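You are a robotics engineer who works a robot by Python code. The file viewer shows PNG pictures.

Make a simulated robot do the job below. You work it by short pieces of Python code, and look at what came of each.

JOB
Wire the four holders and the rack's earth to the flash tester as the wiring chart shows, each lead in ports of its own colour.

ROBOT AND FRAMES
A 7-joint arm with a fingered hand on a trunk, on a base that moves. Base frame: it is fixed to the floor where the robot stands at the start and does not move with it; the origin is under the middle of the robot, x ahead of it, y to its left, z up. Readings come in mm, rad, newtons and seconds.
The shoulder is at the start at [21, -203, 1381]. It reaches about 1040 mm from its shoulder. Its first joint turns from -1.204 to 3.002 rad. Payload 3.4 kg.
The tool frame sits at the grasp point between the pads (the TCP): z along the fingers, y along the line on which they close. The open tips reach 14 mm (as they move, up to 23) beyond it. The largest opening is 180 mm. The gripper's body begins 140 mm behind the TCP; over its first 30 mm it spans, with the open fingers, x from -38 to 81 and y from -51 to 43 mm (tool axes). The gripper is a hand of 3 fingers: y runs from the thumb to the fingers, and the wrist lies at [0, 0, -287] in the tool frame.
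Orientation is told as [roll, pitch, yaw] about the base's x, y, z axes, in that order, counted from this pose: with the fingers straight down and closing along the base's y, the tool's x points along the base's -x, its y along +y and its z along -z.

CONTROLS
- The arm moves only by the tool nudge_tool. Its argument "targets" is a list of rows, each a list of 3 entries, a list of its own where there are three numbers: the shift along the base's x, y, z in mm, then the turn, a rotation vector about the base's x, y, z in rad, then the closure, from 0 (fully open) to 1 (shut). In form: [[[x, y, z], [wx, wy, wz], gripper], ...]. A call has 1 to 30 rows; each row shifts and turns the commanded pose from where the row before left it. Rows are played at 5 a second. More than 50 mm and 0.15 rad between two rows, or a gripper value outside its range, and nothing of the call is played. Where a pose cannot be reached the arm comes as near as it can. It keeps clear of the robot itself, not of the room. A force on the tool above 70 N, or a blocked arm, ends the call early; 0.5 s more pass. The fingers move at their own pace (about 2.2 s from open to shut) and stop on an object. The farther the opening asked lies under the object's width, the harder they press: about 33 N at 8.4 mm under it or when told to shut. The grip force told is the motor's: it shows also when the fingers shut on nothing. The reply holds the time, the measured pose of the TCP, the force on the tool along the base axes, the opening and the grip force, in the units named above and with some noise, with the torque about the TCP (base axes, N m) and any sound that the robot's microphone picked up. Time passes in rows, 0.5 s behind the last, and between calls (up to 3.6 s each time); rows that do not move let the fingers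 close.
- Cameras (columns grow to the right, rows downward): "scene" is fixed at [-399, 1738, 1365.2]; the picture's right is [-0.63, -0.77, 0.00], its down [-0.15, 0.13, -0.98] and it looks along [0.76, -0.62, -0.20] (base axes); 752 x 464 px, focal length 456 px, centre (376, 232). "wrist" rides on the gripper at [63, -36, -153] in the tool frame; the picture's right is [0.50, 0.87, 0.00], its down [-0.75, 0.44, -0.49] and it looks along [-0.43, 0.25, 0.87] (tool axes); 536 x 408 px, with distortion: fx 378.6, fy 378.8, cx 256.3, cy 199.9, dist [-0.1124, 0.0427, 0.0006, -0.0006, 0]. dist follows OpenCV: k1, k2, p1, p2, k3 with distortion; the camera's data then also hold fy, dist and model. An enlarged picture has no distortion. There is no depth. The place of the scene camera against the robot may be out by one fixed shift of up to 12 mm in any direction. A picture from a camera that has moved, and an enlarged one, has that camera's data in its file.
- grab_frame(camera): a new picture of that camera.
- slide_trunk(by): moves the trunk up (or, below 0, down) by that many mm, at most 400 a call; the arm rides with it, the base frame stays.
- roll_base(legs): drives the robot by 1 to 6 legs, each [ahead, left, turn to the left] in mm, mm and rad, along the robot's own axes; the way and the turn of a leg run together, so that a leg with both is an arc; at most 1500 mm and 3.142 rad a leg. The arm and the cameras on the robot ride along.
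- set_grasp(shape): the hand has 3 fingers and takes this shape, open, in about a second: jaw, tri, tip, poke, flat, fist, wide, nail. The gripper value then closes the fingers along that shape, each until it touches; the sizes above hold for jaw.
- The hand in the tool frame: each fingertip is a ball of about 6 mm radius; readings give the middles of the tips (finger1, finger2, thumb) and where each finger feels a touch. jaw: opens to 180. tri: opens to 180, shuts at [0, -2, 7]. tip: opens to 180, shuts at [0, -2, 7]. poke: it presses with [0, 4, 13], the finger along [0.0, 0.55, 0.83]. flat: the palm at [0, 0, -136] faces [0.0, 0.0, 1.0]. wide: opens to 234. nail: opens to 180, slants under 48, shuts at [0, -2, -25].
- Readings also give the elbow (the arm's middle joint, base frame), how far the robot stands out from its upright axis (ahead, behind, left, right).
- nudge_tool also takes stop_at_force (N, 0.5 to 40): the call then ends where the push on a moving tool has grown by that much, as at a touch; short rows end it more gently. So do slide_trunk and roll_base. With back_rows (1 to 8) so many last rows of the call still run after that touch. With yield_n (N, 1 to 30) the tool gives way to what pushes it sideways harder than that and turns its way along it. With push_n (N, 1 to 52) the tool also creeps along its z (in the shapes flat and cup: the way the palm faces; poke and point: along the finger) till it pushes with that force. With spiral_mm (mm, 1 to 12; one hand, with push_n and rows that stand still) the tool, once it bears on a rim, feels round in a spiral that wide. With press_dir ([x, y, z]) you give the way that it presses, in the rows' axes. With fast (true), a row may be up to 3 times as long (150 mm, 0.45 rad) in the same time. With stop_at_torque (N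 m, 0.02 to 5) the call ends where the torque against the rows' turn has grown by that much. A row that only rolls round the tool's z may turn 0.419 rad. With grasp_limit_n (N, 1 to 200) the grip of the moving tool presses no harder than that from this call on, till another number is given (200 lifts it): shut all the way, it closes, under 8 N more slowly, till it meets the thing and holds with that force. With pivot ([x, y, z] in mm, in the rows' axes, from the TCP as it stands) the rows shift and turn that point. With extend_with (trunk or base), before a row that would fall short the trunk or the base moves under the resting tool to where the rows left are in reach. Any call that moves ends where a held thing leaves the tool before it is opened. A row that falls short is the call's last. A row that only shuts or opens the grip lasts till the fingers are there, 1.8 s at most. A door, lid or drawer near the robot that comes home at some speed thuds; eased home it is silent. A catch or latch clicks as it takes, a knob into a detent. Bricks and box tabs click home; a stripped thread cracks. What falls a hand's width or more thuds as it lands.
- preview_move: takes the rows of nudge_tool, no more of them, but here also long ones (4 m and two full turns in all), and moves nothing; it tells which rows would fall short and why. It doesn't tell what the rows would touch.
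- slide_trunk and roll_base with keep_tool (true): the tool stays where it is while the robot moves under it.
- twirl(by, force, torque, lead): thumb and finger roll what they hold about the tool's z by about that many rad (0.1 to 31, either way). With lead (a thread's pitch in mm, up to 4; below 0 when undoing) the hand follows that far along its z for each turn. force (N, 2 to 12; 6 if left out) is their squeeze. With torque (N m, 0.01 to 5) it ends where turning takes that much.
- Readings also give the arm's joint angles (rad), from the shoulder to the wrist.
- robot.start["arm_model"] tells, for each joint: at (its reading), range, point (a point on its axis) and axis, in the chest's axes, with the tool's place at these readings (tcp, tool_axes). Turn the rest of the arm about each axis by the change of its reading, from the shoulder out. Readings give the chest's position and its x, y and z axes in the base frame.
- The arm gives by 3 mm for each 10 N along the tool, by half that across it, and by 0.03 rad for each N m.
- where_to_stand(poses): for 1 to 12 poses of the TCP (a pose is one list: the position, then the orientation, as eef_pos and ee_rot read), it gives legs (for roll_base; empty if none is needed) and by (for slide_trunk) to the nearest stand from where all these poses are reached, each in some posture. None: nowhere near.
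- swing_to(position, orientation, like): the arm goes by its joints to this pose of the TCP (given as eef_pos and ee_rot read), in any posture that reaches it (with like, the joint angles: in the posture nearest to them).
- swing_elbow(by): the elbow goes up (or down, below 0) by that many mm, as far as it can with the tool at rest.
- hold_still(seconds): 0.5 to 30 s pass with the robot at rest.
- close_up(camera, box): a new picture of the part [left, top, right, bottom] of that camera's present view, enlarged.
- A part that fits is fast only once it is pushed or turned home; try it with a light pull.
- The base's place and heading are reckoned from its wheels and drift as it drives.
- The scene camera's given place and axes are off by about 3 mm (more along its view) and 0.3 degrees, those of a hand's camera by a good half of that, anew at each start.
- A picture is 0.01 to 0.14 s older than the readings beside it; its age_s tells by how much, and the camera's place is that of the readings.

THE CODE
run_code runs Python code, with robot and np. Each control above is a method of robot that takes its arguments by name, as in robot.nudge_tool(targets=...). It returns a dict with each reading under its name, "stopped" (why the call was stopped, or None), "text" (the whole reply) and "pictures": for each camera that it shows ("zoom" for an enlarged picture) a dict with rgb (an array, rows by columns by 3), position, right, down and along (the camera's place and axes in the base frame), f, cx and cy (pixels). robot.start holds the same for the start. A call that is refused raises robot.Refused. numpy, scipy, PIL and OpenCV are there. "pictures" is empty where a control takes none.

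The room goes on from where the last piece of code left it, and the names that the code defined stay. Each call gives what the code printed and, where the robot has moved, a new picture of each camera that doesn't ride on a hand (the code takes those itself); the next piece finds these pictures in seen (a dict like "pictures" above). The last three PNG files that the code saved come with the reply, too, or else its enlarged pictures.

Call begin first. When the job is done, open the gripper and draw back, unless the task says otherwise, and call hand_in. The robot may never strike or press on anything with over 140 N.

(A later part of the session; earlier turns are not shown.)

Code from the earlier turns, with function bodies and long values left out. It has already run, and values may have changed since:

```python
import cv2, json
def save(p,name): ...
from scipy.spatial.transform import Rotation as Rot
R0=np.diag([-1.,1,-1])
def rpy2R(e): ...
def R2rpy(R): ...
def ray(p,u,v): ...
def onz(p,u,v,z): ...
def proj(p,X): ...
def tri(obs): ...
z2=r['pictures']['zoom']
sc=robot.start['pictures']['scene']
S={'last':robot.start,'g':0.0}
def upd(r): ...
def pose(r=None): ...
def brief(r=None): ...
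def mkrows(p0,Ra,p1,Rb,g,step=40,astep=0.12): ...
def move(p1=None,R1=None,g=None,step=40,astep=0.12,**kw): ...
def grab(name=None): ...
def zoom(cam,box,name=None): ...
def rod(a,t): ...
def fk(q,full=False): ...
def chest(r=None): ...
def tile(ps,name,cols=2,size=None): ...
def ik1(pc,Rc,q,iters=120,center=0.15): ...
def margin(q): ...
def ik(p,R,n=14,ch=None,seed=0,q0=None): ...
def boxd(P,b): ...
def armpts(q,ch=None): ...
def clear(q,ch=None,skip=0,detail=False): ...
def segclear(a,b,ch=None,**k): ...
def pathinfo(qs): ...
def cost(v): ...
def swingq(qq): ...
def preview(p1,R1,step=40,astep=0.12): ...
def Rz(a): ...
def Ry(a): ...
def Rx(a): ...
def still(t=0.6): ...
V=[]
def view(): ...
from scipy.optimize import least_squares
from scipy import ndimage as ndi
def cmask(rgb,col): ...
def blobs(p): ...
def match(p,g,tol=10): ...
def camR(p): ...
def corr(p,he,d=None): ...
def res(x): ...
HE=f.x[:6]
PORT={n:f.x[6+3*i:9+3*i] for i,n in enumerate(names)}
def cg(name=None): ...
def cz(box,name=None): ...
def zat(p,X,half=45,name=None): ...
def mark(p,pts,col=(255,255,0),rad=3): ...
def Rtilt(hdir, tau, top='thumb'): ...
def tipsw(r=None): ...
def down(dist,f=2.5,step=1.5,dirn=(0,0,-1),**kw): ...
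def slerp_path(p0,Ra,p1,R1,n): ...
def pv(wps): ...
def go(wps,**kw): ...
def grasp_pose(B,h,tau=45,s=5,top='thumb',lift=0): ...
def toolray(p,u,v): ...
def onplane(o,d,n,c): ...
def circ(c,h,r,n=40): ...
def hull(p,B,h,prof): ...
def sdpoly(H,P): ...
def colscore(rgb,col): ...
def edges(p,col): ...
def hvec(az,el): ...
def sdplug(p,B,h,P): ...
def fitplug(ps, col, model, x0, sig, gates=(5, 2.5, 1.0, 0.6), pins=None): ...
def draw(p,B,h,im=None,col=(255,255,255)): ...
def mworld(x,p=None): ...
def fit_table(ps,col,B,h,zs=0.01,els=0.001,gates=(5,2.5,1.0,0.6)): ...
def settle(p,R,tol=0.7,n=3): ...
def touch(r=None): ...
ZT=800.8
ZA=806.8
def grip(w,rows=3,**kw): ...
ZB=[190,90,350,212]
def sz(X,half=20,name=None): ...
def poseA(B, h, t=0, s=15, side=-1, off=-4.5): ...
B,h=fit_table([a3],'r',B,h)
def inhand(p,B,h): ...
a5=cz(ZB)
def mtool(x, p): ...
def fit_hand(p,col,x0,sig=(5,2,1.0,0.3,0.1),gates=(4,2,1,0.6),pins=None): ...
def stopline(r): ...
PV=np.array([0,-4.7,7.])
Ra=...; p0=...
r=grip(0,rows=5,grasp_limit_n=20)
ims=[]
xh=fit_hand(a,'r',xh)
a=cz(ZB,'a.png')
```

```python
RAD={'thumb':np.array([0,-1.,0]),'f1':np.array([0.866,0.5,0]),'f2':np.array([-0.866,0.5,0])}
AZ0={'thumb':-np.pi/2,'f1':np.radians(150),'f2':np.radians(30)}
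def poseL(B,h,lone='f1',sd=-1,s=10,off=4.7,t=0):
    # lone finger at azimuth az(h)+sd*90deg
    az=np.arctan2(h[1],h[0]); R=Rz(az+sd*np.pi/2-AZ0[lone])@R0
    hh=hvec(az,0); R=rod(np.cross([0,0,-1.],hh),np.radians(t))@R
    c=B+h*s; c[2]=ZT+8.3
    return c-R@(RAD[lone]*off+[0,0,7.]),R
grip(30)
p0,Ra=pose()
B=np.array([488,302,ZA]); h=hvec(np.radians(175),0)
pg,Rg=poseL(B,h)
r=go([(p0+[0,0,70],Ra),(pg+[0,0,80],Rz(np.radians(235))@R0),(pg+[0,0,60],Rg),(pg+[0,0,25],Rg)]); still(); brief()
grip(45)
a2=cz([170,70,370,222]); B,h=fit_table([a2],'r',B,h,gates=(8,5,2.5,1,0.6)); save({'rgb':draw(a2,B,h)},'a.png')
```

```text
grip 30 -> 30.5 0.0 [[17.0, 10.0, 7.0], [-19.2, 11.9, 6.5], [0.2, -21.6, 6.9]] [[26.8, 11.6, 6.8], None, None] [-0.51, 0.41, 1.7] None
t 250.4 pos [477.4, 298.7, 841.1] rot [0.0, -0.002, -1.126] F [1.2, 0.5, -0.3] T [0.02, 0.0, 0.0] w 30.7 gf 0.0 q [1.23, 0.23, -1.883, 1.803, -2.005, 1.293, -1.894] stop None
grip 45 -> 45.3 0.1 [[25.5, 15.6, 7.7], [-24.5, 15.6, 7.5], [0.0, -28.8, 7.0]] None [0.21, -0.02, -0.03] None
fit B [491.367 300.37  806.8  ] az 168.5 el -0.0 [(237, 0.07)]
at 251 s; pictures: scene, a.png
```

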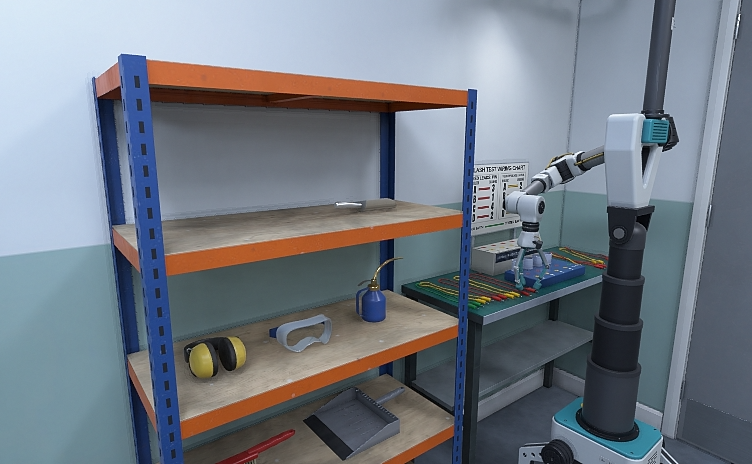

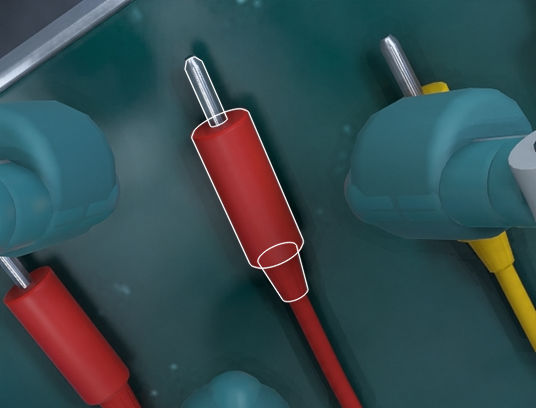

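```python
def st(r=None,tag=''):
    r=r or S['last']; print(tag,r['eef_pos'],'mF',r.get('mean force'),'w',r['width'],'gf',r['grip_force'],'tips',r['fingertips'],'touch',r.get('touch'),stopline(r))
def rows(n,d=(0,0,0),w=(0,0,0)): return [[[float(x) for x in d],[float(x) for x in w],S['g']] for _ in range(n)]
def nudge(rw,**kw): return upd(robot.nudge_tool(targets=rw,**kw))
grip(28)
pg,Rg=poseL(B,h,s=11)
move(pg+[0,0,14],Rg); settle(pg+[0,0,14],Rg)
nudge(rows(3,(0,0,-3.5)))
r=nudge(rows(6),push_n=3); st(tag='pressed')
a3=cz(ZB); B,h=fit_table([a3],'r',B,h); print(inhand(a3,B+11*h,h))
S['g']=1.0
r=nudge(rows(7),push_n=3,grasp_limit_n=12); st(tag='shut')
ims=[draw(a3,B,h)]
a=cz(ZB); B,h=fit_table([a],'r',B,h); ims.append(draw(a,B,h)); print(inhand(a,B+11*h,h))
ax=np.cross([0,0,-1.],h); PV=RAD['f1']*4.7+[0,0,8]
for k in range(3):
    p0,Ra=pose()
    r=nudge(rows(4,w=ax*np.radians(3))+rows(2),pivot=(Ra@PV).tolist(),push_n=2.5,press_dir=[0,0,-1]); st(tag=k)
    a=cz(ZB); B,h=fit_table([a],'r',B,h,zs=1.5,els=0.1); ims.append(draw(a,B,h)); print(inhand(a,B+11*h,h))
    if r['stopped']: break
tile(ims,'a.png',3); s1=sz([490,300,825],25,'b.png')
```

```text
grip 28 -> 27.5 0.2 [[18.5, 9.9, 7.7], [-18.1, 10.0, 6.8], [0.3, -21.6, 7.7]] None [-0.15, 0.14, -0.07] None
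pressed [480.4, 299.4, 814.0] mF [-0.05, 0.06, -0.04] w 27.8 gf 0.1 tips [[18.5, 9.9, 7.7], [-18.1, 10.0, 6.8], [0.3, -21.6, 7.7]] touch [[18.0, 10.2, 15.8], [-17.7, 11.3, 15.0], [0.6, -22.6, 14.7]] []
fit B [489.784 300.532 806.8  ] az 168.6 el -0.0 [(340, 0.05)]
(array([ 3.594, -0.253,  7.193]), array([ 0.501, -0.866,  0.001]))
shut [480.5, 299.9, 814.0] mF [-0.09, 1.22, 2.99] w 9.8 gf 12.1 tips [[13.5, 8.3, 7.8], [-4.9, 2.3, 5.2], [0.0, -5.8, 6.4]] touch [[11.2, 7.2, 8.7], [-1.6, 1.2, 5.4], [0.8, -2.8, 6.6]] []
fit B [492.027 302.587 806.8  ] az 166.0 el -0.0 [(154, 0.05)]
(array([4.809, 2.535, 7.185]), array([ 0.54 , -0.842,  0.001]))
0 [483.5, 298.0, 816.8] mF [0.46, 0.18, 4.17] w 9.3 gf 11.9 tips [[13.3, 7.7, 6.5], [-5.3, 0.8, 4.6], [0.0, -4.9, 5.2]] touch [[9.6, 6.5, 7.6], None, [0.1, -2.3, 6.1]] []
fit B [493.546 304.153 807.074] az 167.2 el -0.8 [(171, 0.06)]
(array([ 7.277,  3.893, 10.181]), array([ 0.508, -0.833,  0.22 ]))
1 [485.8, 300.5, 816.6] mF [1.58, -0.1, 2.54] w 9.3 gf 11.6 tips [[13.3, 7.7, 6.5], [-5.3, 0.8, 4.6], [0.1, -5.3, 4.4]] touch [[10.3, 6.8, 7.2], None, None] []
fit B [492.173 303.814 806.363] az 167.5 el 2.7 [(187, 0.08)]
(array([ 4.433,  1.39 , 11.144]), array([ 0.482, -0.8  ,  0.358]))
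2 [485.6, 297.4, 816.5] mF [1.16, 0.21, 1.64] w 9.3 gf 12.2 tips [[13.3, 7.7, 6.5], [-5.3, 0.8, 4.6], [0.0, -5.1, 6.3]] touch [[9.9, 5.6, 7.8], None, None] []
fit B [492.189 303.483 804.944] az 168.3 el 8.3 [(187, 0.08)]
(array([ 5.464,  4.671, 11.534]), array([ 0.445, -0.767,  0.462]))
at 264 s; pictures: scene, a.png, b.png
```

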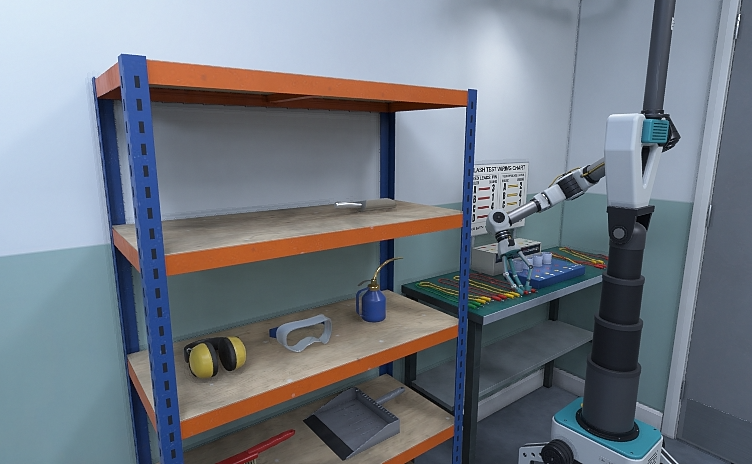

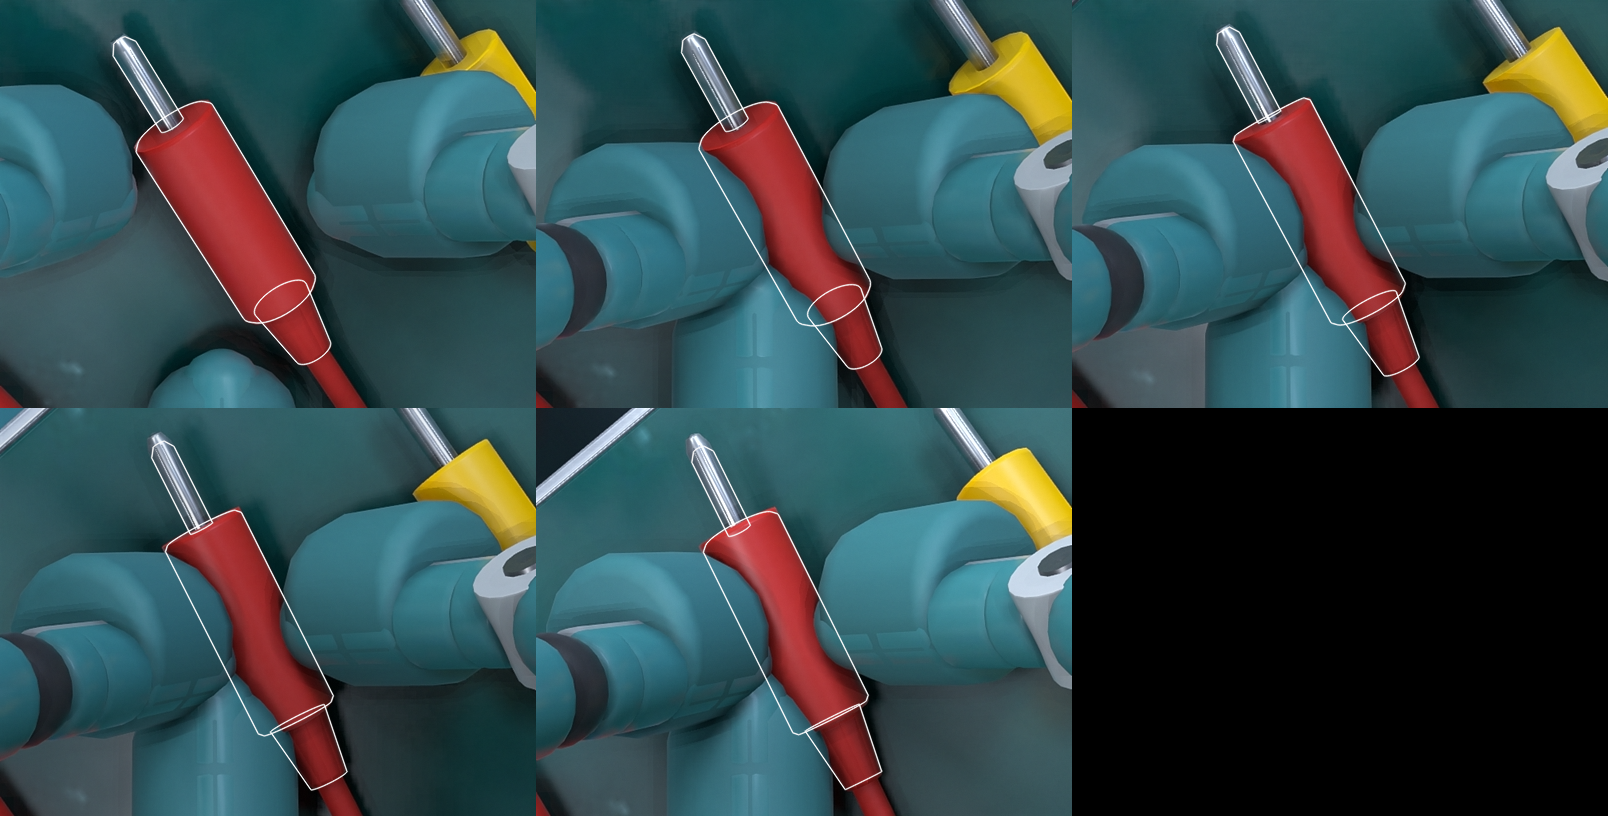

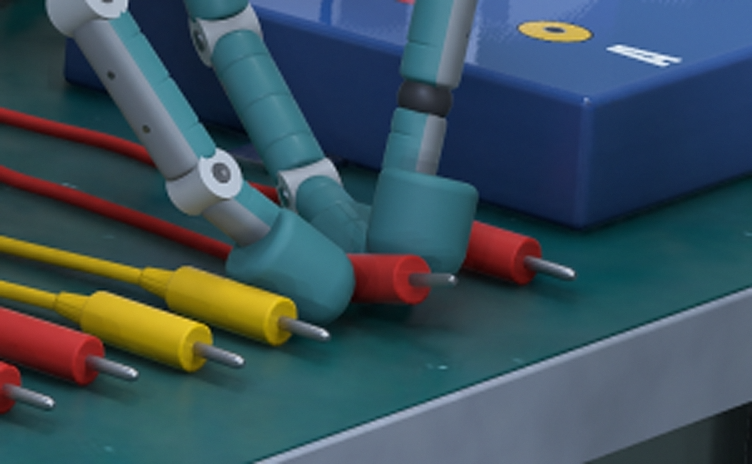

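```python
sA=zoom('scene',[520,258,590,290]); sB=zoom('scene',[478,236,545,262])
picks={'1r':(68,131),'2r':(119,121),'3r':(166,110),'4r':(211,100),'1y':(110,141),'2y':(160,130),'3y':(208,120),'4y':(254,110),'Tg':(280,99),
'Ar':(292,263),'Br':(341,249),'Cr':(388,235),'Dr':(434,221),'Ay':(337,274),'By':(386,260),'Cy':(433,245),'Dy':(478,231),'Eg':(497,217)}
def cent(p,u,v,col,w=16):
    sub=p['rgb'][int(v)-7:int(v)+8,int(u)-w:int(u)+w+1]; m=ndi.binary_fill_holes(cmask(sub,col)) ; ys,xs=np.nonzero(m)
    return (int(u)-w+xs.mean(),int(v)-7+ys.mean(),len(xs)) if len(xs)>20 else None
obs=[]
for n,(u,v) in picks.items():
    c_=cent(z2,u,v,n[1]); 
    if c_: obs.append((n,c_[0],c_[1]))
def rs(d): 
    c_=corr(z2,np.zeros(6),d); return np.r_[np.ravel([(proj(c_,PORT[n])[0]-[u,v])/0.5 for n,u,v in obs]),d[:3]/9,d[3:]/0.005]
f=least_squares(rs,np.zeros(6),loss='soft_l1',x_scale='jac'); SD=f.x; print(len(obs),SD,np.round(f.fun[:-6]*0.5,1))
def sz(X,half=20,name=None):
    u,v=proj(corr(sc,np.zeros(6),SD),X)[0]; return corr(zoom('scene',[u-half,v-half*0.617,u+half,v+half*0.617],name),np.zeros(6),SD)
def scorr(p): return corr(p,np.zeros(6),SD)
s1=sz([480,300,815],22); a=cz(ZB)
B_,h_=fit_table([a],'r',B+[0,0,3],hvec(np.radians(168),0.3),zs=3,els=0.3)
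Bi,hi=fit_table([s1],'r',np.array([497,253,ZA]),hvec(np.radians(176),0))
tile([draw(a,B_,h_),draw(s1,Bi,hi,draw(s1,B_,h_))],'a.png')
```

```text
18 [-5.229  5.02  -2.689 -0.     0.002 -0.003] [ 0.1 -0.  -0.2  0.1 -0.2 -0.1  0.3 -0.2  0.2  0.  -0.1  0.2  0.1  0.1 -0.1 -0.  -0.2 -0.1 -0.1  0.   0.1  0.1 -1.4  0.   0.6  0.   0.2 -0.2 -1.3
 -0.2  0.4  0.2  0.2  0.1 -0.  -0. ]
fit B [492.341 303.591 805.643] az 166.7 el 21.9 [(172, 0.06)]
fit B [497.495 254.753 806.8  ] az 181.8 el -0.0 [(113, 0.14)]
at 264 s; pictures: a.png
```

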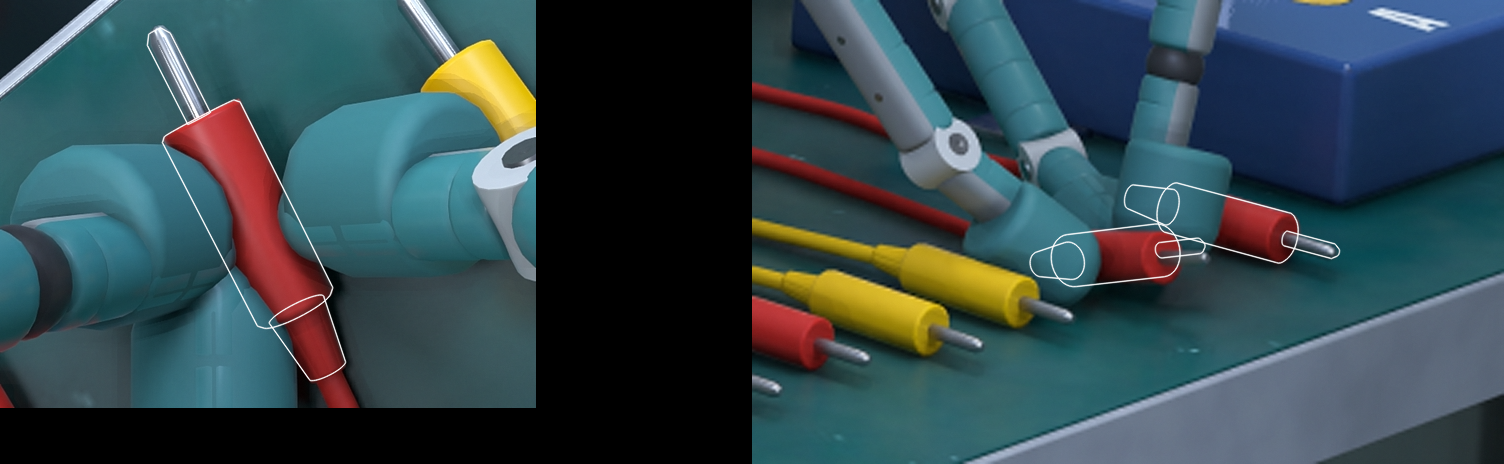

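```python
def fit2(col,B,h,gates=(4,2,1,0.6),zb=None,show=None,shalf=16):
    a=cz(zb or ZB); s=sz(B+15*h,shalf)
    c=B+15*h; x,info=fitplug([a,s],col,mworld,[c[0],c[1],c[2],np.arctan2(h[1],h[0]),np.arcsin(h[2])],[5,5,5,0.3,0.3],gates)
    B,h=mworld(x); b_,h_=inhand(a,B+11*h,h)
    print('fit2 B',B,'az',round(np.degrees(x[3]),1),'el',round(np.degrees(x[4]),1),info,'inhand',b_,'t',round(np.degrees(np.arcsin(h_[2])),1))
    if show is not None: show+= [draw(a,B,h),cv2.resize(draw(s,B,h),(536,331))]
    return B,h
ims=[]; B,h=fit2('r',B_,hvec(np.radians(167),0.3),show=ims)
for k in range(3):
    r=nudge(rows(2,(0,0,-0.8))+rows(3)); st(tag=k)
    B,h=fit2('r',B,h,show=ims)
    if r['mean force'][2]>9: break
tile(ims,'a.png',2)
```

```text
fit2 B [492.705 303.527 806.483] az 167.2 el 16.8 [(192, 0.06), (103, 0.2)] inhand [6.397 3.896 8.491] t 18.9
0 [486.1, 297.7, 816.1] mF [0.21, -0.42, 3.49] w 9.4 gf 12.0 tips [[13.3, 7.7, 6.5], [-5.3, 0.8, 4.6], [0.4, -5.3, 5.8]] touch [[10.5, 6.4, 8.3], None, None] []
fit2 B [492.776 303.623 806.349] az 166.6 el 16.8 [(190, 0.06), (101, 0.12)] inhand [6.452 3.442 8.5  ] t 19.0
1 [485.0, 296.7, 814.1] mF [-0.17, 0.05, 5.15] w 9.4 gf 11.7 tips [[13.5, 7.1, 7.3], [-5.4, 0.2, 3.9], [0.4, -5.3, 5.8]] touch [[9.8, 6.4, 7.1], None, None] []
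fit2 B [492.474 303.344 806.889] az 168.1 el 13.4 [(202, 0.06), (100, 0.17)] inhand [7.358 3.134 6.708] t 22.5
2 [486.6, 297.8, 812.7] mF [-1.29, -0.05, 7.14] w 9.9 gf 12.2 tips [[13.5, 7.1, 7.3], [-5.4, 0.2, 3.9], [0.4, -5.3, 5.8]] touch [[9.6, 5.2, 7.8], None, None] []
fit2 B [492.194 303.828 806.638] az 168.1 el 9.6 [(212, 0.07), (108, 0.16)] inhand [7.394 1.078 7.442] t 26.2
at 267 s; pictures: scene, a.png
```

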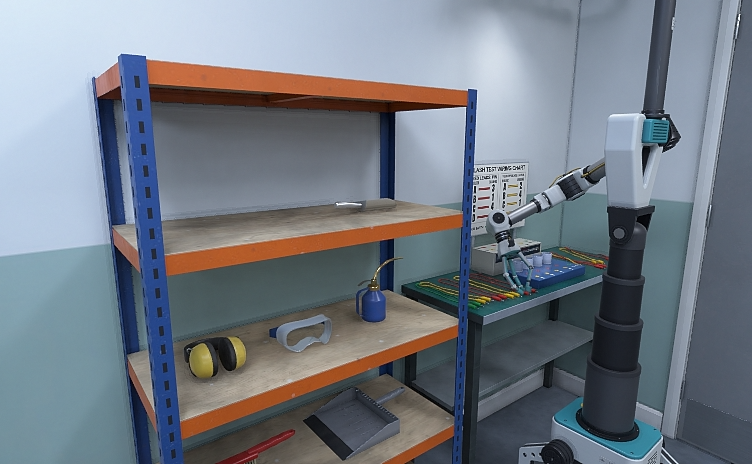

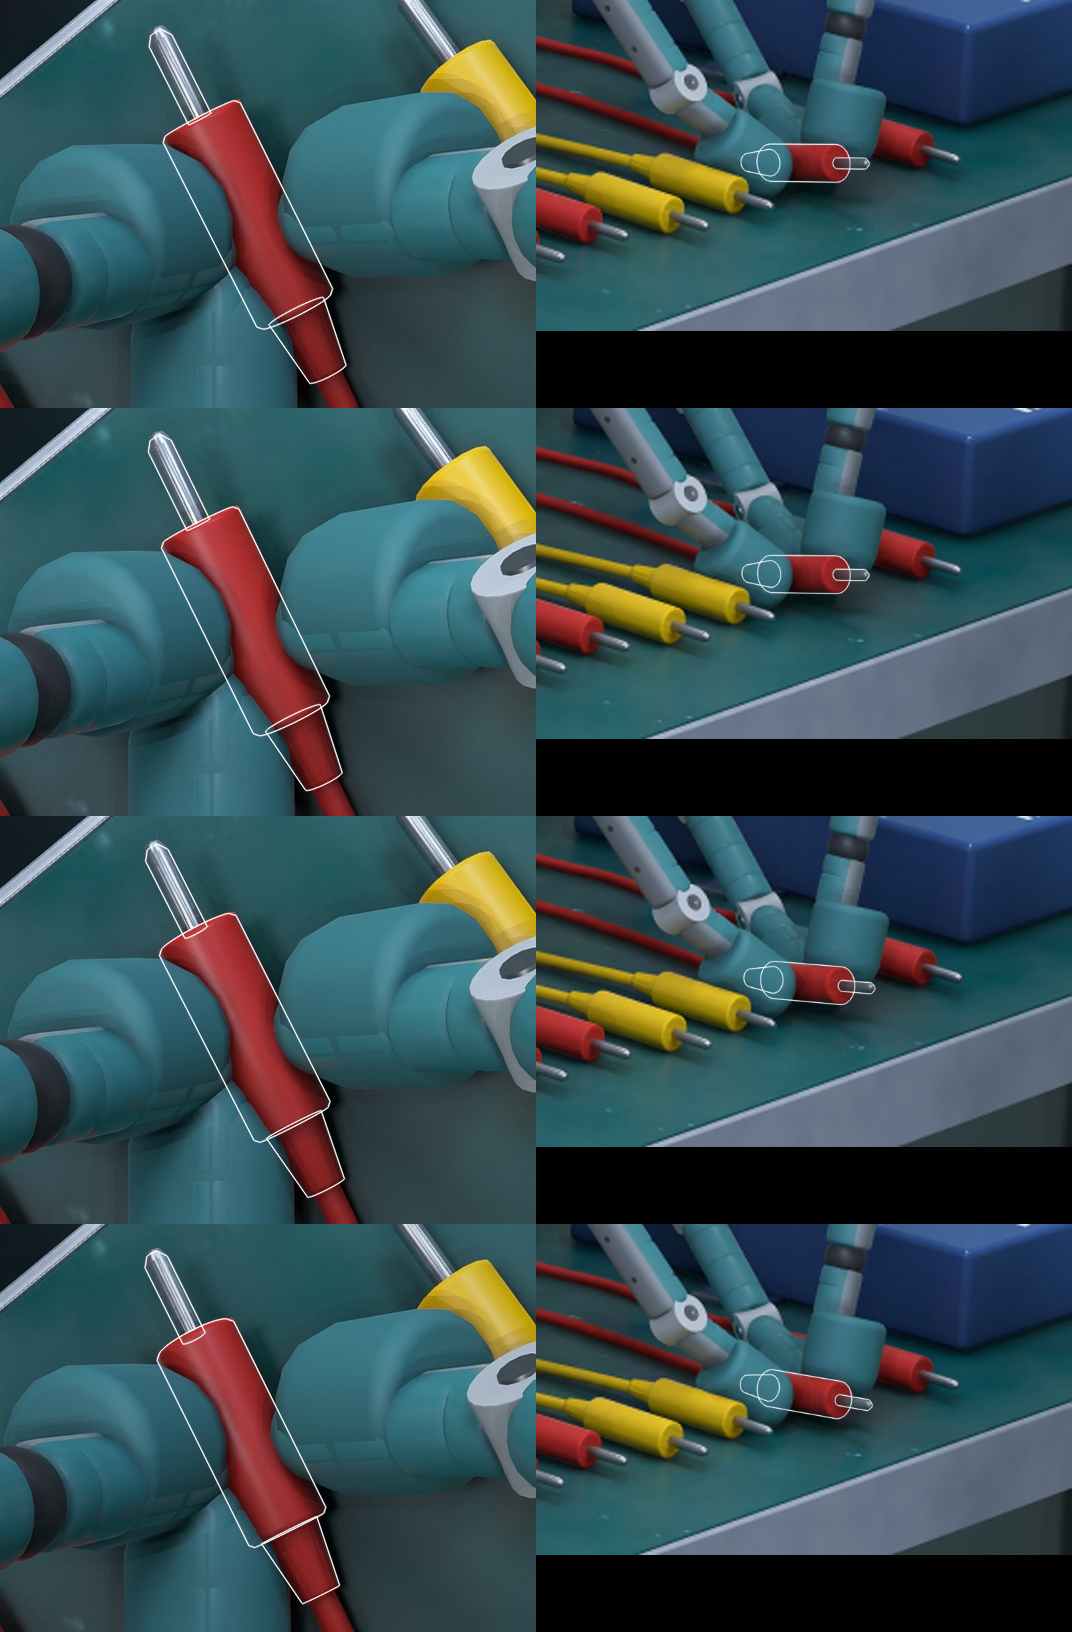

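```python
def carry(Bt,ht):
    p,R=pose(); return p+R@Bt,R@ht
def tohand(B,h):
    p,R=pose(); return R.T@(B-p),R.T@h
Bt,ht=tohand(B,h); ims=[]
r=nudge(rows(5,(0,0,3))+rows(2)); st()
B,h=fit2('r',*carry(Bt,ht),show=ims); Bt,ht=tohand(B,h)
if not r['stopped']:
    r=nudge(rows(6,(2,0,10))+rows(2)); st()
    B,h=fit2('r',*carry(Bt,ht),show=ims); Bt,ht=tohand(B,h)
tile(ims,'a.png',2); s1=sz([580,300,840],55,'b.png')
```

```text
[485.1, 297.5, 826.1] mF [0.1, -0.02, -0.17] w 8.8 gf 8.4 tips [[13.1, 7.4, 7.9], [-5.0, 1.0, 5.4], [0.4, -5.3, 5.8]] touch [[10.5, 6.0, 7.9], None, None] []
fit2 B [491.465 302.752 816.143] az 167.2 el 19.2 [(190, 0.05), (95, 0.24)] inhand [5.811 2.886 8.324] t 16.8
 [496.8, 297.7, 885.1] mF [0.18, 0.06, -0.08] w 8.7 gf 8.7 tips [[13.1, 7.4, 7.9], [-5.0, 1.0, 5.4], [0.4, -5.3, 5.8]] touch [[10.1, 5.5, 8.3], None, [0.3, -3.2, 6.8]] []
fit2 B [503.723 302.757 874.033] az 166.4 el 21.4 [(173, 0.05), (104, 0.17)] inhand [5.338 3.787 8.474] t 14.6
at 270 s; pictures: scene, a.png, b.png
```

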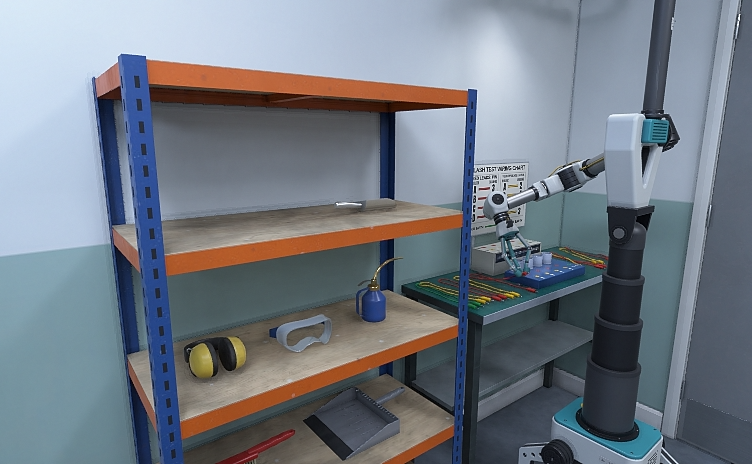

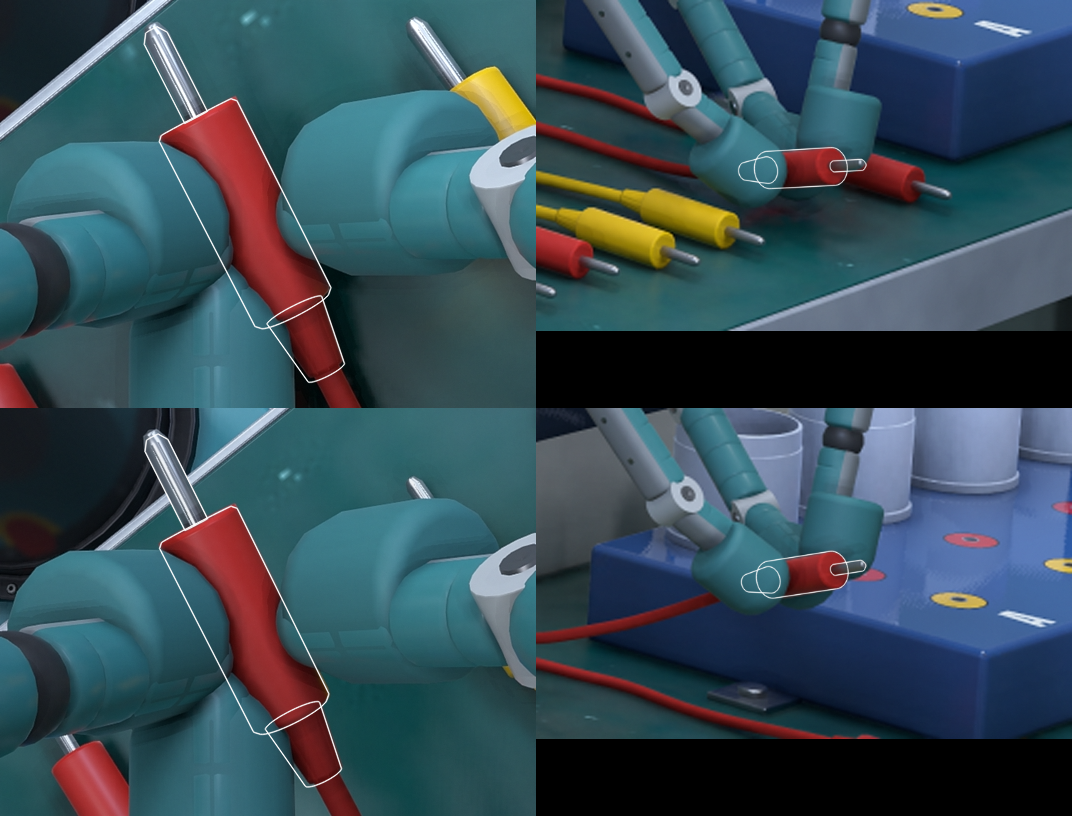

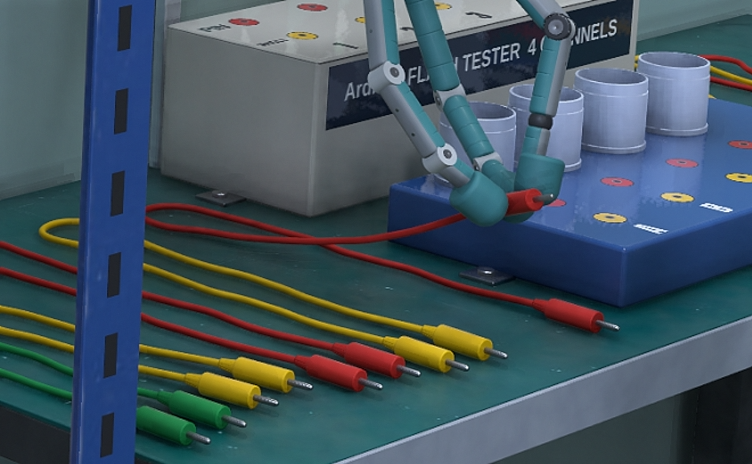

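```python
def unit(v): v=np.array(v,float); return v/np.linalg.norm(v)
def plugpose(Bt,ht,tip,psi,lean=0):
    # tool pose which puts the pin tip at tip, pin down (leaning by 'lean' deg with the hand raised), tool z heading psi (deg)
    e1=unit(ht); e2=unit(np.array([0,0,1.])-e1*e1[2]); A=np.array([e1,e2,np.cross(e1,e2)]).T
    f=hvec(np.radians(psi),0); d=np.array([0,0,-1.]); l=np.radians(lean)
    w1=d*np.cos(l)-f*np.sin(l); w2=f*np.cos(l)+d*np.sin(l); W=np.array([w1,w2,np.cross(w1,w2)]).T
    R=W@A.T; return np.array(tip,float)-R@(Bt+43*ht),R
P=PORT['Ar']
p1,R1=plugpose(Bt,ht,P+[0,0,25],35,10); print(p1,R1[:,2])
for o in ik(p1,R1): print(o,{k:round(v) for k,v in clear(o[1],skip=2,detail=True).items() if v<100})
p0,Ra=pose()
wps=[(np.array([520,260,930.]),Ra),(np.array([530,215,930.]),Rot.from_rotvec(Rot.from_matrix(R1@Ra.T).as_rotvec()*0.5).as_matrix()@Ra),(p1+[-10,20,25],R1),(p1,R1)]
print(pv(wps))
```

```text
[559.197 156.407 896.756] [ 0.745  0.522 -0.416]
(0.47933581258393465, array([-0.643,  0.182,  0.015,  2.034, -1.936,  0.566,  1.354]), array([  -5.68 ,  -46.552, 1056.482]), array([ 345.261,    6.594, 1016.204])) {'table': 68, 'rack': -16, 'tester': 98, 'self': 39}
(0.4762416984177782, array([-0.209,  0.962, -0.931,  2.037, -1.167, -0.396,  1.139]), array([ 164.856, -277.324, 1136.67 ]), array([ 345.258,    6.607, 1016.215])) {'table': 68, 'rack': -16, 'tester': 98, 'self': 71}
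(0.43930894455946934, array([-0.468,  0.753, -0.63 ,  2.074, -0.838, -0.242,  0.597]), array([  86.791, -225.811, 1103.358]), array([ 345.261,    6.629, 1016.249])) {'table': 68, 'rack': -16, 'tester': 98, 'self': 71}
(0.24854158544313387, array([-0.632,  0.416, -0.385,  2.265,  0.214, -0.392, -0.719]), array([   8.936, -120.708, 1072.409]), array([ 345.316,    6.61 , 1016.324])) {'table': 68, 'rack': -16, 'tester': 98, 'self': 62}
would fall short: row 3, 4 (row 3: joint 5 at its end (1 is at the shoulder); short by 21.0 mm and 0.454 rad; another posture of the arm reaches the last pose; with extend_with the robot looks for a place from which the rows are in reach)
at 270 s; pictures: scene
```

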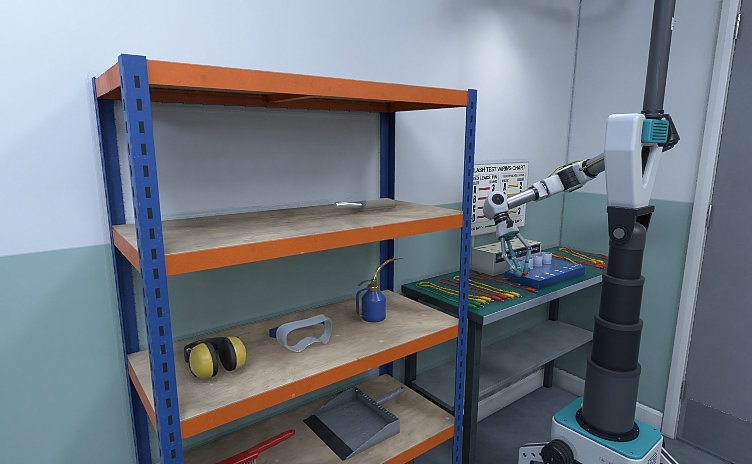

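```python
VC=[corr(p,HE) for p in V]
def rect(p,z,x0,x1,y0,y1,k=2.0):
    # top view: up=+x, left=+y
    xs=np.arange(x1,x0,-1/k); ys=np.arange(y1,y0,-1/k); Y,X=np.meshgrid(ys,xs)
    uv=proj(p,np.c_[X.ravel(),Y.ravel(),np.full(X.size,z)]).astype('float32')
    im=cv2.remap(np.asarray(p['rgb']).astype('uint8'),uv[:,0].reshape(X.shape),uv[:,1].reshape(X.shape),cv2.INTER_CUBIC)
    return im
def gridim(im,x0,x1,y0,y1,k,stp=20):
    im=im.copy()
    for x in range(int(np.ceil(x0/stp))*stp,int(x1)+1,stp):
        v=int((x1-x)*k); cv2.line(im,(0,v),(8,v),(255,255,255),1); cv2.putText(im,str(x),(10,v+4),0,0.35,(255,255,255),1)
    for y in range(int(np.ceil(y0/stp))*stp,int(y1)+1,stp):
        u=int((y1-y)*k); cv2.line(im,(u,0),(u,8),(255,255,255),1); cv2.putText(im,str(y),(u-10,20),0,0.35,(255,255,255),1)
    return im
print('tester FL',tri([(VC[0],124,281),(VC[1],136,353),(VC[2],228,337),(VC[3],68,207)]))
print('tester FR',tri([(VC[2],223,14),(VC[7],294,302),(VC[8],341,224)]))
print('tester BL',onz(VC[2],129,333,901),'BR',onz(VC[2],68,15,901),onz(VC[7],396,302,901))
print('rack FL',tri([(VC[0],329,248),(VC[4],116,229),(VC[5],86,189)]),'FR',tri([(VC[1],358,35),(VC[4],395,238),(VC[7],120,262)]),'BR',onz(VC[1],178,28,837),'BL',onz(VC[4],94,101,837))
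print('holder A',tri([(VC[4],131,136),(VC[0],210,232)]),'D',tri([(VC[4],343,141),(VC[1],206,143)]))
tile([rect(VC[2],901,660,840,120,240,4),rect(VC[7],901,660,840,-170,-50,4)],'a.png')
```

```text
tester FL (array([693.644, 198.51 , 902.457]), [0.5603544395441868, 1.3383928000885184, 0.7372455283370473, 0.49869163614556866])
tester FR (array([ 684.442, -139.049,  895.603]), [0.4188488288723441, 0.4666262366368421, 0.05052935613862305])
tester BL [810.546 195.958 901.   ] BR [ 798.972 -141.891  901.   ] [ 802.101 -136.761  901.   ]
rack FL (array([477.863, 213.466, 829.036]), [1.6928327793284939, 2.1129844955632553, 0.4317556090001938]) FR (array([ 468.652, -128.52 ,  834.285]), [1.2328111558612032, 1.312961785115201, 1.3472063606912767]) BR [ 625.051 -134.149  837.   ] BL [637.802 202.674 837.   ]
holder A (array([609.421, 162.684, 866.269]), [2.4725713233678657, 2.472571323367775]) D (array([603.835, -40.803, 865.156]), [1.1341203627820138, 1.1341203627819756])
at 270 s; pictures: a.png
```

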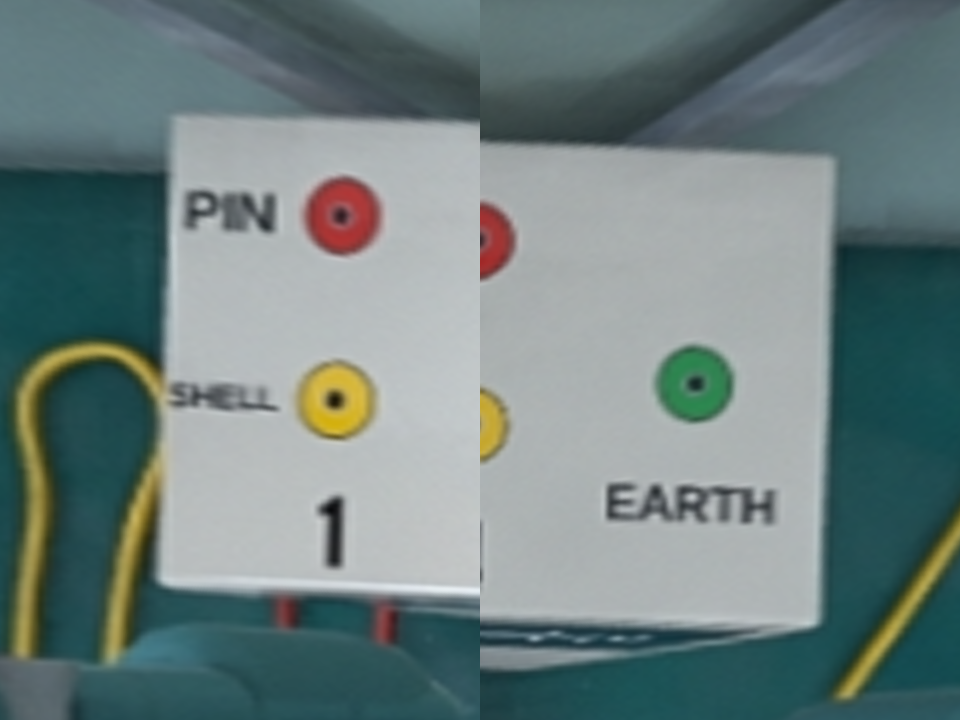

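```python
def plug_flat_pose(Bt,ht,B,az,el=0,roll=0):
    # tool pose that puts the held plug's rear at B with heading az (deg), hand above
    e1=unit(ht); e2=unit(np.array([0,0,1.])-e1*e1[2]); A=np.array([e1,e2,np.cross(e1,e2)]).T
    w1=hvec(np.radians(az),np.radians(el)); w2=unit(np.array([0,0,-1.])+w1*w1[2]); W=np.array([w1,w2,np.cross(w1,w2)]).T
    R=W@A.T; return np.array(B,float)-R@Bt,R
p1,R1=plug_flat_pose(Bt,ht,[497,300,ZA+10],176)
go([(p1,R1)],step=15,astep=0.06)
r=down(14,2.5,1.0); st()
grip(26); nudge(rows(4,(0,0,10)))
a=cz([170,70,370,222]); B,h=fit_table([a],'r',np.array([497,300,ZA]),hvec(np.radians(176),0)); save({'rgb':draw(a,B,h)},'a.png')
r=go([(np.array([520,200,1050.]),Rz(np.radians(240))@R0),(np.array([560,60,1080.]),Rz(np.radians(120))@R0),(np.array([560,60,1080.]),Rz(np.radians(20))@R0)]); brief()
for o in ik([560,60,1080],Rz(np.radians(20))@R0): print(o)
```

```text
[488.2, 294.0, 816.0] mF None w 8.7 gf 10.5 tips [[12.6, 8.8, 6.4], [-5.0, 1.0, 5.4], [0.4, -5.3, 5.8]] touch [[9.7, 5.7, 8.3], None, None] ["stopped in row 14: the force on the tool changed by as much as was asked; the commanded pose now lies on the row's line, as far along as the tool got"]
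grip 26 -> 25.6 0.2 [[17.0, 9.7, 7.1], [-13.5, 7.1, 5.7], [-0.2, -17.9, 6.9]] [None, [-12.0, 10.3, 14.2], None] [-1.13, 0.07, 2.31] None
fit B [496.817 300.026 806.8  ] az 176.0 el 0.0 [(215, 0.07)]
t 289.5 pos [561.7, 59.4, 1080.2] rot [0.001, 0.007, 0.351] F [-0.2, -0.2, -0.2] T [0.05, 0.04, 0.03] w 26.7 gf 0.0 q [1.487, 0.97, -1.494, 2.101, -1.606, 1.606, 2.351] stop None
(0.4147476104797523, array([ 1.626,  0.954, -1.66 ,  2.099, -1.571,  1.523,  2.367]), array([ 444.674, -277.361, 1384.262]), array([ 560.072,   59.86 , 1367.2  ]))
(0.0650610743878337, array([-0.782,  2.501,  0.531,  2.113, -1.203,  0.896,  2.234]), array([ 440.109, -200.674, 1580.168]), array([ 560.06 ,   59.853, 1367.205]))
(0.0326000423203876, array([ 1.595,  0.991, -1.63 ,  2.481,  1.546, -1.544, -0.428]), array([ 433.946, -286.195, 1377.362]), array([ 560.029,   60.013, 1367.199]))
at 290 s; pictures: scene, a.png
```

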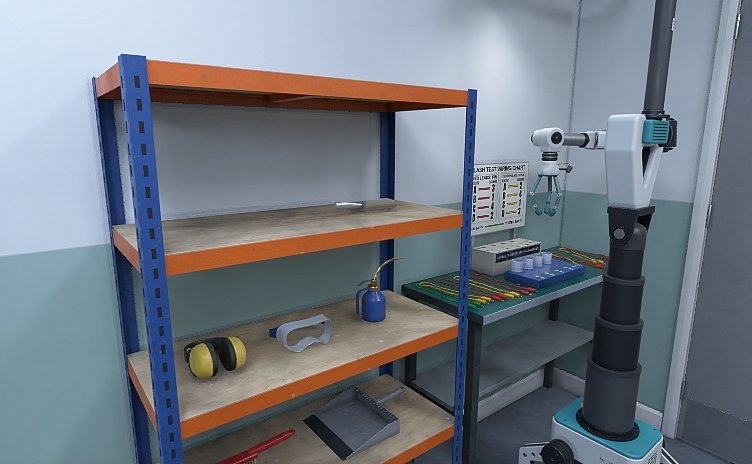

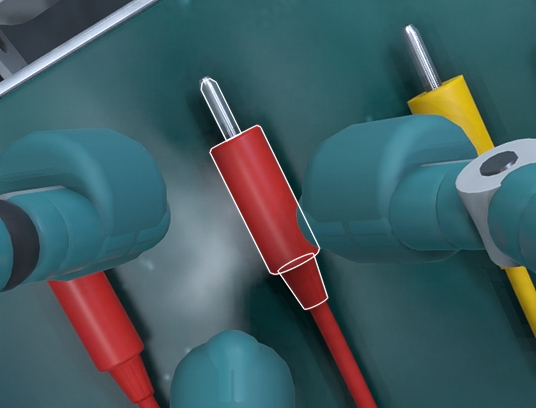

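```python
def chest_at(x,y,z=1380): return np.array([x+3.,y-5.,z]),np.eye(3)
def famik(p,R,fam,ch):
    seeds=[[1.2,0.6,-1.6,1.9,-1.6,1.4,q7] if fam==1 else [1.2,0.6,-1.6,2.1,1.5,-1.4,q7] for q7 in (-2,0,2)]
    best=None; c,C=ch
    for q in seeds:
        q,err=ik1(C.T@(np.array(p,float)-c),C.T@R,q,iters=60)
        if err<2 and (q[5]>0)==(fam==1) and (best is None or margin(q)>margin(best)): best=q
    return best
def ideal(lone,sd,t,s=10):
    p,R=poseL(np.array([0,0,ZA]),np.array([-1.,0,0]),lone,sd,s,t=t); return R.T@(np.array([0,0,ZA])-p),R.T@np.array([-1.,0,0])
def report(nm,p,R,ch,fams=(1,2)):
    s=nm.ljust(14)
    for fam in fams:
        q=famik(p,R,fam,ch)
        if q is None: s+=' | none'.ljust(70)
        else:
            d=clear(q,ch,skip=3,detail=True); k=min(d,key=d.get); s+=f' | {margin(q):.2f} {np.round(q,1)} {k} {d[k]:.0f}'.ljust(70)
    print(s)
for bx,by in [(130,230)]:
    ch=chest_at(bx,by); print('base',bx,by)
    hh=hvec(np.radians(178),0)
    for y in [255,370,450,550]: report(f'pick {y}',*poseL(np.array([500,y,ZA]),hh,'thumb',1),ch)
    p,R=poseL(np.array([478,209,ZA]),hh,'thumb',1,t=30); report('pivotL',p+[0,0,30],R,ch)
    Bt_,ht_=ideal('thumb',1,60)
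    for n in ['Ay','Dr','1r','4r','Tg']:
        for psi in [-40,0,40]: report(f'{n} {psi}',*plugpose(Bt_,ht_,PORT[n],psi),ch)
    for x,y,az in [(520,-190,150),(490,-270,190),(520,-350,145),(505,-450,145)]: report(f'pick {y}',*poseL(np.array([x,y,ZA]),hvec(np.radians(az),0),'f1',-1),ch)
    p,R=poseL(np.array([468,-127,ZA]),hh,'f1',-1,t=30); report('pivotR',p+[0,0,30],R,ch)
```

```text
base 130 230
pick 255       | 0.24 [ 0.7  0.4 -1.2  1.7 -2.4  1.7  2.8] rack 20                   | 0.51 [ 0.9  0.4 -1.7  2.   0.9 -1.5  0.1] rack 20                  
pick 370       | 0.14 [ 0.8  0.1 -1.3  1.5 -2.4  1.6  2.9] table 55                  | 0.51 [ 0.9  0.1 -1.7  1.8  0.9 -1.5  0.2] table 55                 
pick 450       | 0.10 [ 0.8 -0.1 -1.4  1.2 -2.3  1.5  2.9] table 55                  | 0.29 [ 0.9 -0.1 -1.7  1.5  0.9 -1.5  0.2] table 55                 
pick 550       | none                                                                | none                                                               
pivotL         | 0.46 [ 1.1  0.4 -1.8  1.3 -1.4  1.4  2.5] rack -8                   | 0.51 [ 1.1  0.4 -1.6  1.7  1.6 -1.5 -0.2] rack -8                  
Ay -40         | 0.39 [ 1.5  0.1 -2.2  1.9 -2.1  1.5 -2. ] rack 19                   | 0.18 [ 1.1  0.3 -2.1  2.2  0.6 -1.8  1.2] rack 19                  
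Ay 0           | 0.20 [ 1.6  0.2 -2.4  2.2 -2.5  1.3 -2.4] rack 18                   | 0.24 [ 0.2  0.6 -1.3  2.3 -0.1 -1.7 -0.3] rack 18                  
Ay 40          | 0.30 [ 0.2  0.8 -0.8  2.2 -2.5  1.2  1.9] rack 18                   | 0.15 [ 0.4  0.9 -1.4  2.4  0.2 -1.1 -0.8] rack 18                  
Dr -40         | 0.39 [ 1.5  0.8 -2.2  2.1 -2.4  1.4 -2.4] rack 18                   | 0.24 [ 0.5  0.9 -1.4  2.3  0.2 -1.7  0.5] rack 18                  
Dr 0           | 0.18 [-0.3  0.8 -0.1  2.2 -2.7  1.3  2.1] rack 18                   | 0.18 [ 0.4  1.2 -1.3  2.3  0.1 -1.1 -0.1] rack 18                  
Dr 40          | 0.54 [ 0.5  1.4 -1.1  2.  -2.   0.6  1.5] rack 18                   | 0.25 [ 0.4  1.4 -1.3  2.3  0.5 -0.6 -1. ] rack 18                  
1r -40         | 0.21 [ 1.6  0.2 -2.1  1.2 -1.9  1.2 -2.8] chart -21                 | 0.42 [ 1.2  0.3 -1.7  1.6  0.8 -1.6  0.5] chart -22                
1r 0           | 0.40 [ 1.   0.5 -1.2  1.6 -2.5  1.3  2.6] chart -5                  | 0.65 [ 1.   0.5 -1.5  1.8  0.6 -1.4 -0.2] chart -5                 
1r 40          | 0.96 [ 1.2  0.7 -1.4  1.5 -1.9  0.9  1.7] chart -15                 | 0.72 [ 0.9  0.7 -1.3  1.8  0.9 -1.1 -1.2] chart -15                
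4r -40         | 0.11 [ 0.9  0.7 -0.9  1.6 -2.6  1.6  2.9] chart -15                 | 0.51 [ 1.1  0.7 -1.5  1.8  0.6 -1.5  0.3] chart -15                
4r 0           | 0.59 [ 0.9  0.9 -1.1  1.6 -2.3  1.1  2.3] chart 1                   | 0.62 [ 0.8  0.9 -1.2  1.9  0.6 -1.2 -0.5] chart 1                  
4r 40          | 1.13 [ 1.   1.  -1.3  1.4 -1.6  0.8  1.1] chart -9                  | 0.74 [ 0.9  1.  -1.2  1.8  1.2 -0.9 -1.6] chart -9                 
Tg -40         | 0.18 [ 0.7  0.8 -0.7  1.7 -2.6  1.6  2.8] chart 21                  | 0.53 [ 1.   0.9 -1.5  1.9  0.6 -1.5  0.2] chart 21                 
Tg 0           | 0.64 [ 0.8  1.1 -1.   1.7 -2.2  1.   2.2] chart 37                  | 0.53 [ 0.8  1.1 -1.2  2.   0.7 -1.1 -0.6] chart 37                 
Tg 40          | 1.08 [ 0.9  1.2 -1.2  1.4 -1.5  0.8  1. ] chart 27                  | 0.68 [ 0.8  1.2 -1.2  1.8  1.3 -0.9 -1.7] chart 27                 
pick -190      | 0.29 [ 0.9  1.3 -1.5  1.7 -1.8  1.  -2.7] rack -8                   | 0.49 [ 0.5  1.3 -1.2  2.   1.  -1.1  0.8] rack -8                  
pick -270      | 0.40 [ 0.5  1.4 -1.2  1.6 -1.7  1.   2.6] table 55                  | 0.57 [ 0.5  1.5 -1.2  1.9  1.1 -1.  -0.1] table 55                 
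pick -350      | none                                                                | 0.79 [ 0.5  1.4 -1.2  1.7  1.3 -1.   0.4] table 55                 
pick -450      | 0.22 [ 0.7  1.4 -1.4  1.  -1.3  0.9  2.8] rightwall 22              | 1.06 [ 0.6  1.4 -1.2  1.5  1.5 -0.9  0.1] rightwall 22             
pivotR         | none                                                                | 0.45 [ 1.   1.1 -1.5  1.8  1.5 -1.6  0.3] rack -13
at 290 s; pictures: none, as the robot has not moved
```

```python
r=upd(robot.roll_base(legs=[[-46,0,0]])); brief(); print(r['robot x, y, heading'])
q=np.array(r['joint angles']); c,C=chest(); wps=[]
for q6 in [1.2,0.8,0.38]:
    qq=q.copy(); qq[3]=1.9; qq[5]=q6; p,R=fk(qq); wps.append((c+C@p,C@R)); print(wps[-1][0],round(clear(qq)))
r=go(wps); brief()
q=np.array(r['joint angles']); qq=q.copy(); qq[4]+=np.pi; qq[5]=-0.45; qq[6]-=np.pi; qq[3]+=0.25
print(qq,segclear(q,qq),c+C@fk(qq)[0])
try:
    r=swingq(qq); brief(); print(r['elbow'])
except robot.Refused as e: print(e)
```

```text
t 291.3 pos [513.9, 60.1, 1080.1] rot [0.001, 0.007, 0.351] F [1.1, -0.4, -0.4] T [0.01, -0.03, 0.0] w 26.7 gf 0.2 q [1.487, 0.97, -1.492, 2.101, -1.606, 1.606, 2.351] stop None
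[128.3, 225.4, 0.001]
[ 641.132  115.678 1101.681] 104
[ 698.05   190.648 1166.21 ] 59
[ 737.072  240.866 1267.671] 25
t 296.2 pos [737.4, 241.7, 1268.8] rot [1.103, -0.718, -0.312] F [0.2, -0.1, 0.6] T [0.01, -0.03, 0.02] w 26.7 gf 0.0 q [1.239, 0.955, -1.178, 1.915, -1.672, 0.524, 2.318] stop None
[ 1.239  0.955 -1.178  2.165  1.47  -0.45  -0.824] 28.24315866035677 [ 724.209  258.323 1308.262]
t 301.3 pos [724.2, 258.3, 1307.1] rot [1.229, -0.792, -0.157] F [-0.4, 0.2, -0.2] T [0.03, -0.06, -0.04] w 26.7 gf 0.0 q [1.41, 0.977, -1.536, 1.859, -0.696, 0.323, 1.281] stop None
[389.7, -269.0, 1350.7]
at 301 s; pictures: scene
```

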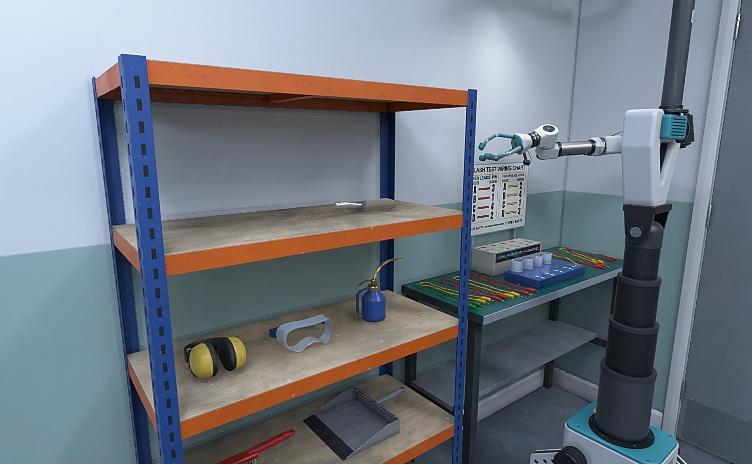

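```python
p0,Ra=pose(); go([(p0+[-150,20,0],Ra)]); brief()
q=np.array(S['last']['joint angles'])
for q5,q6,q7 in [(0.4,0.45,0.4),(1.45,0.4,-0.4),(1.45,-1.0,-0.4)]:
    q=np.array(S['last']['joint angles']); qq=q.copy(); qq[4:]=[q5,q6,q7]; qq[3]=2.05; qq[1]=1.15
    c,C=chest(); cl=segclear(q,qq); print(qq,cl,c+C@fk(qq)[0])
    if cl<70: break
    try: r=swingq(qq); brief(); print(r['elbow'])
    except robot.Refused as e: print(e); break
    if np.abs(np.array(r['joint angles'])-qq)[4:].max()>0.8: break
```

```text
t 303.7 pos [573.0, 279.1, 1308.1] rot [1.228, -0.793, -0.159] F [0.1, 0.6, -0.1] T [0.01, 0.03, 0.0] w 26.7 gf 0.1 q [1.859, 1.115, -2.054, 2.306, -0.972, -0.012, 1.658] stop None
[ 1.859  1.15  -2.054  2.05   0.4    0.45   0.4  ] 118.86408885386038 [ 684.61   190.936 1380.526]
t 307.0 pos [684.5, 189.7, 1379.9] rot [1.505, -0.702, -0.243] F [-0.5, -0.9, 0.3] T [0.04, -0.02, -0.02] w 26.7 gf 0.0 q [1.939, 1.157, -2.135, 2.068, 0.456, 0.461, 0.361] stop None
[321.8, -311.3, 1432.0]
[ 1.939  1.15  -2.135  2.05   1.45   0.4   -0.4  ] 27.702205681827422 [ 798.35    99.707 1386.479]
at 307 s; pictures: scene
```

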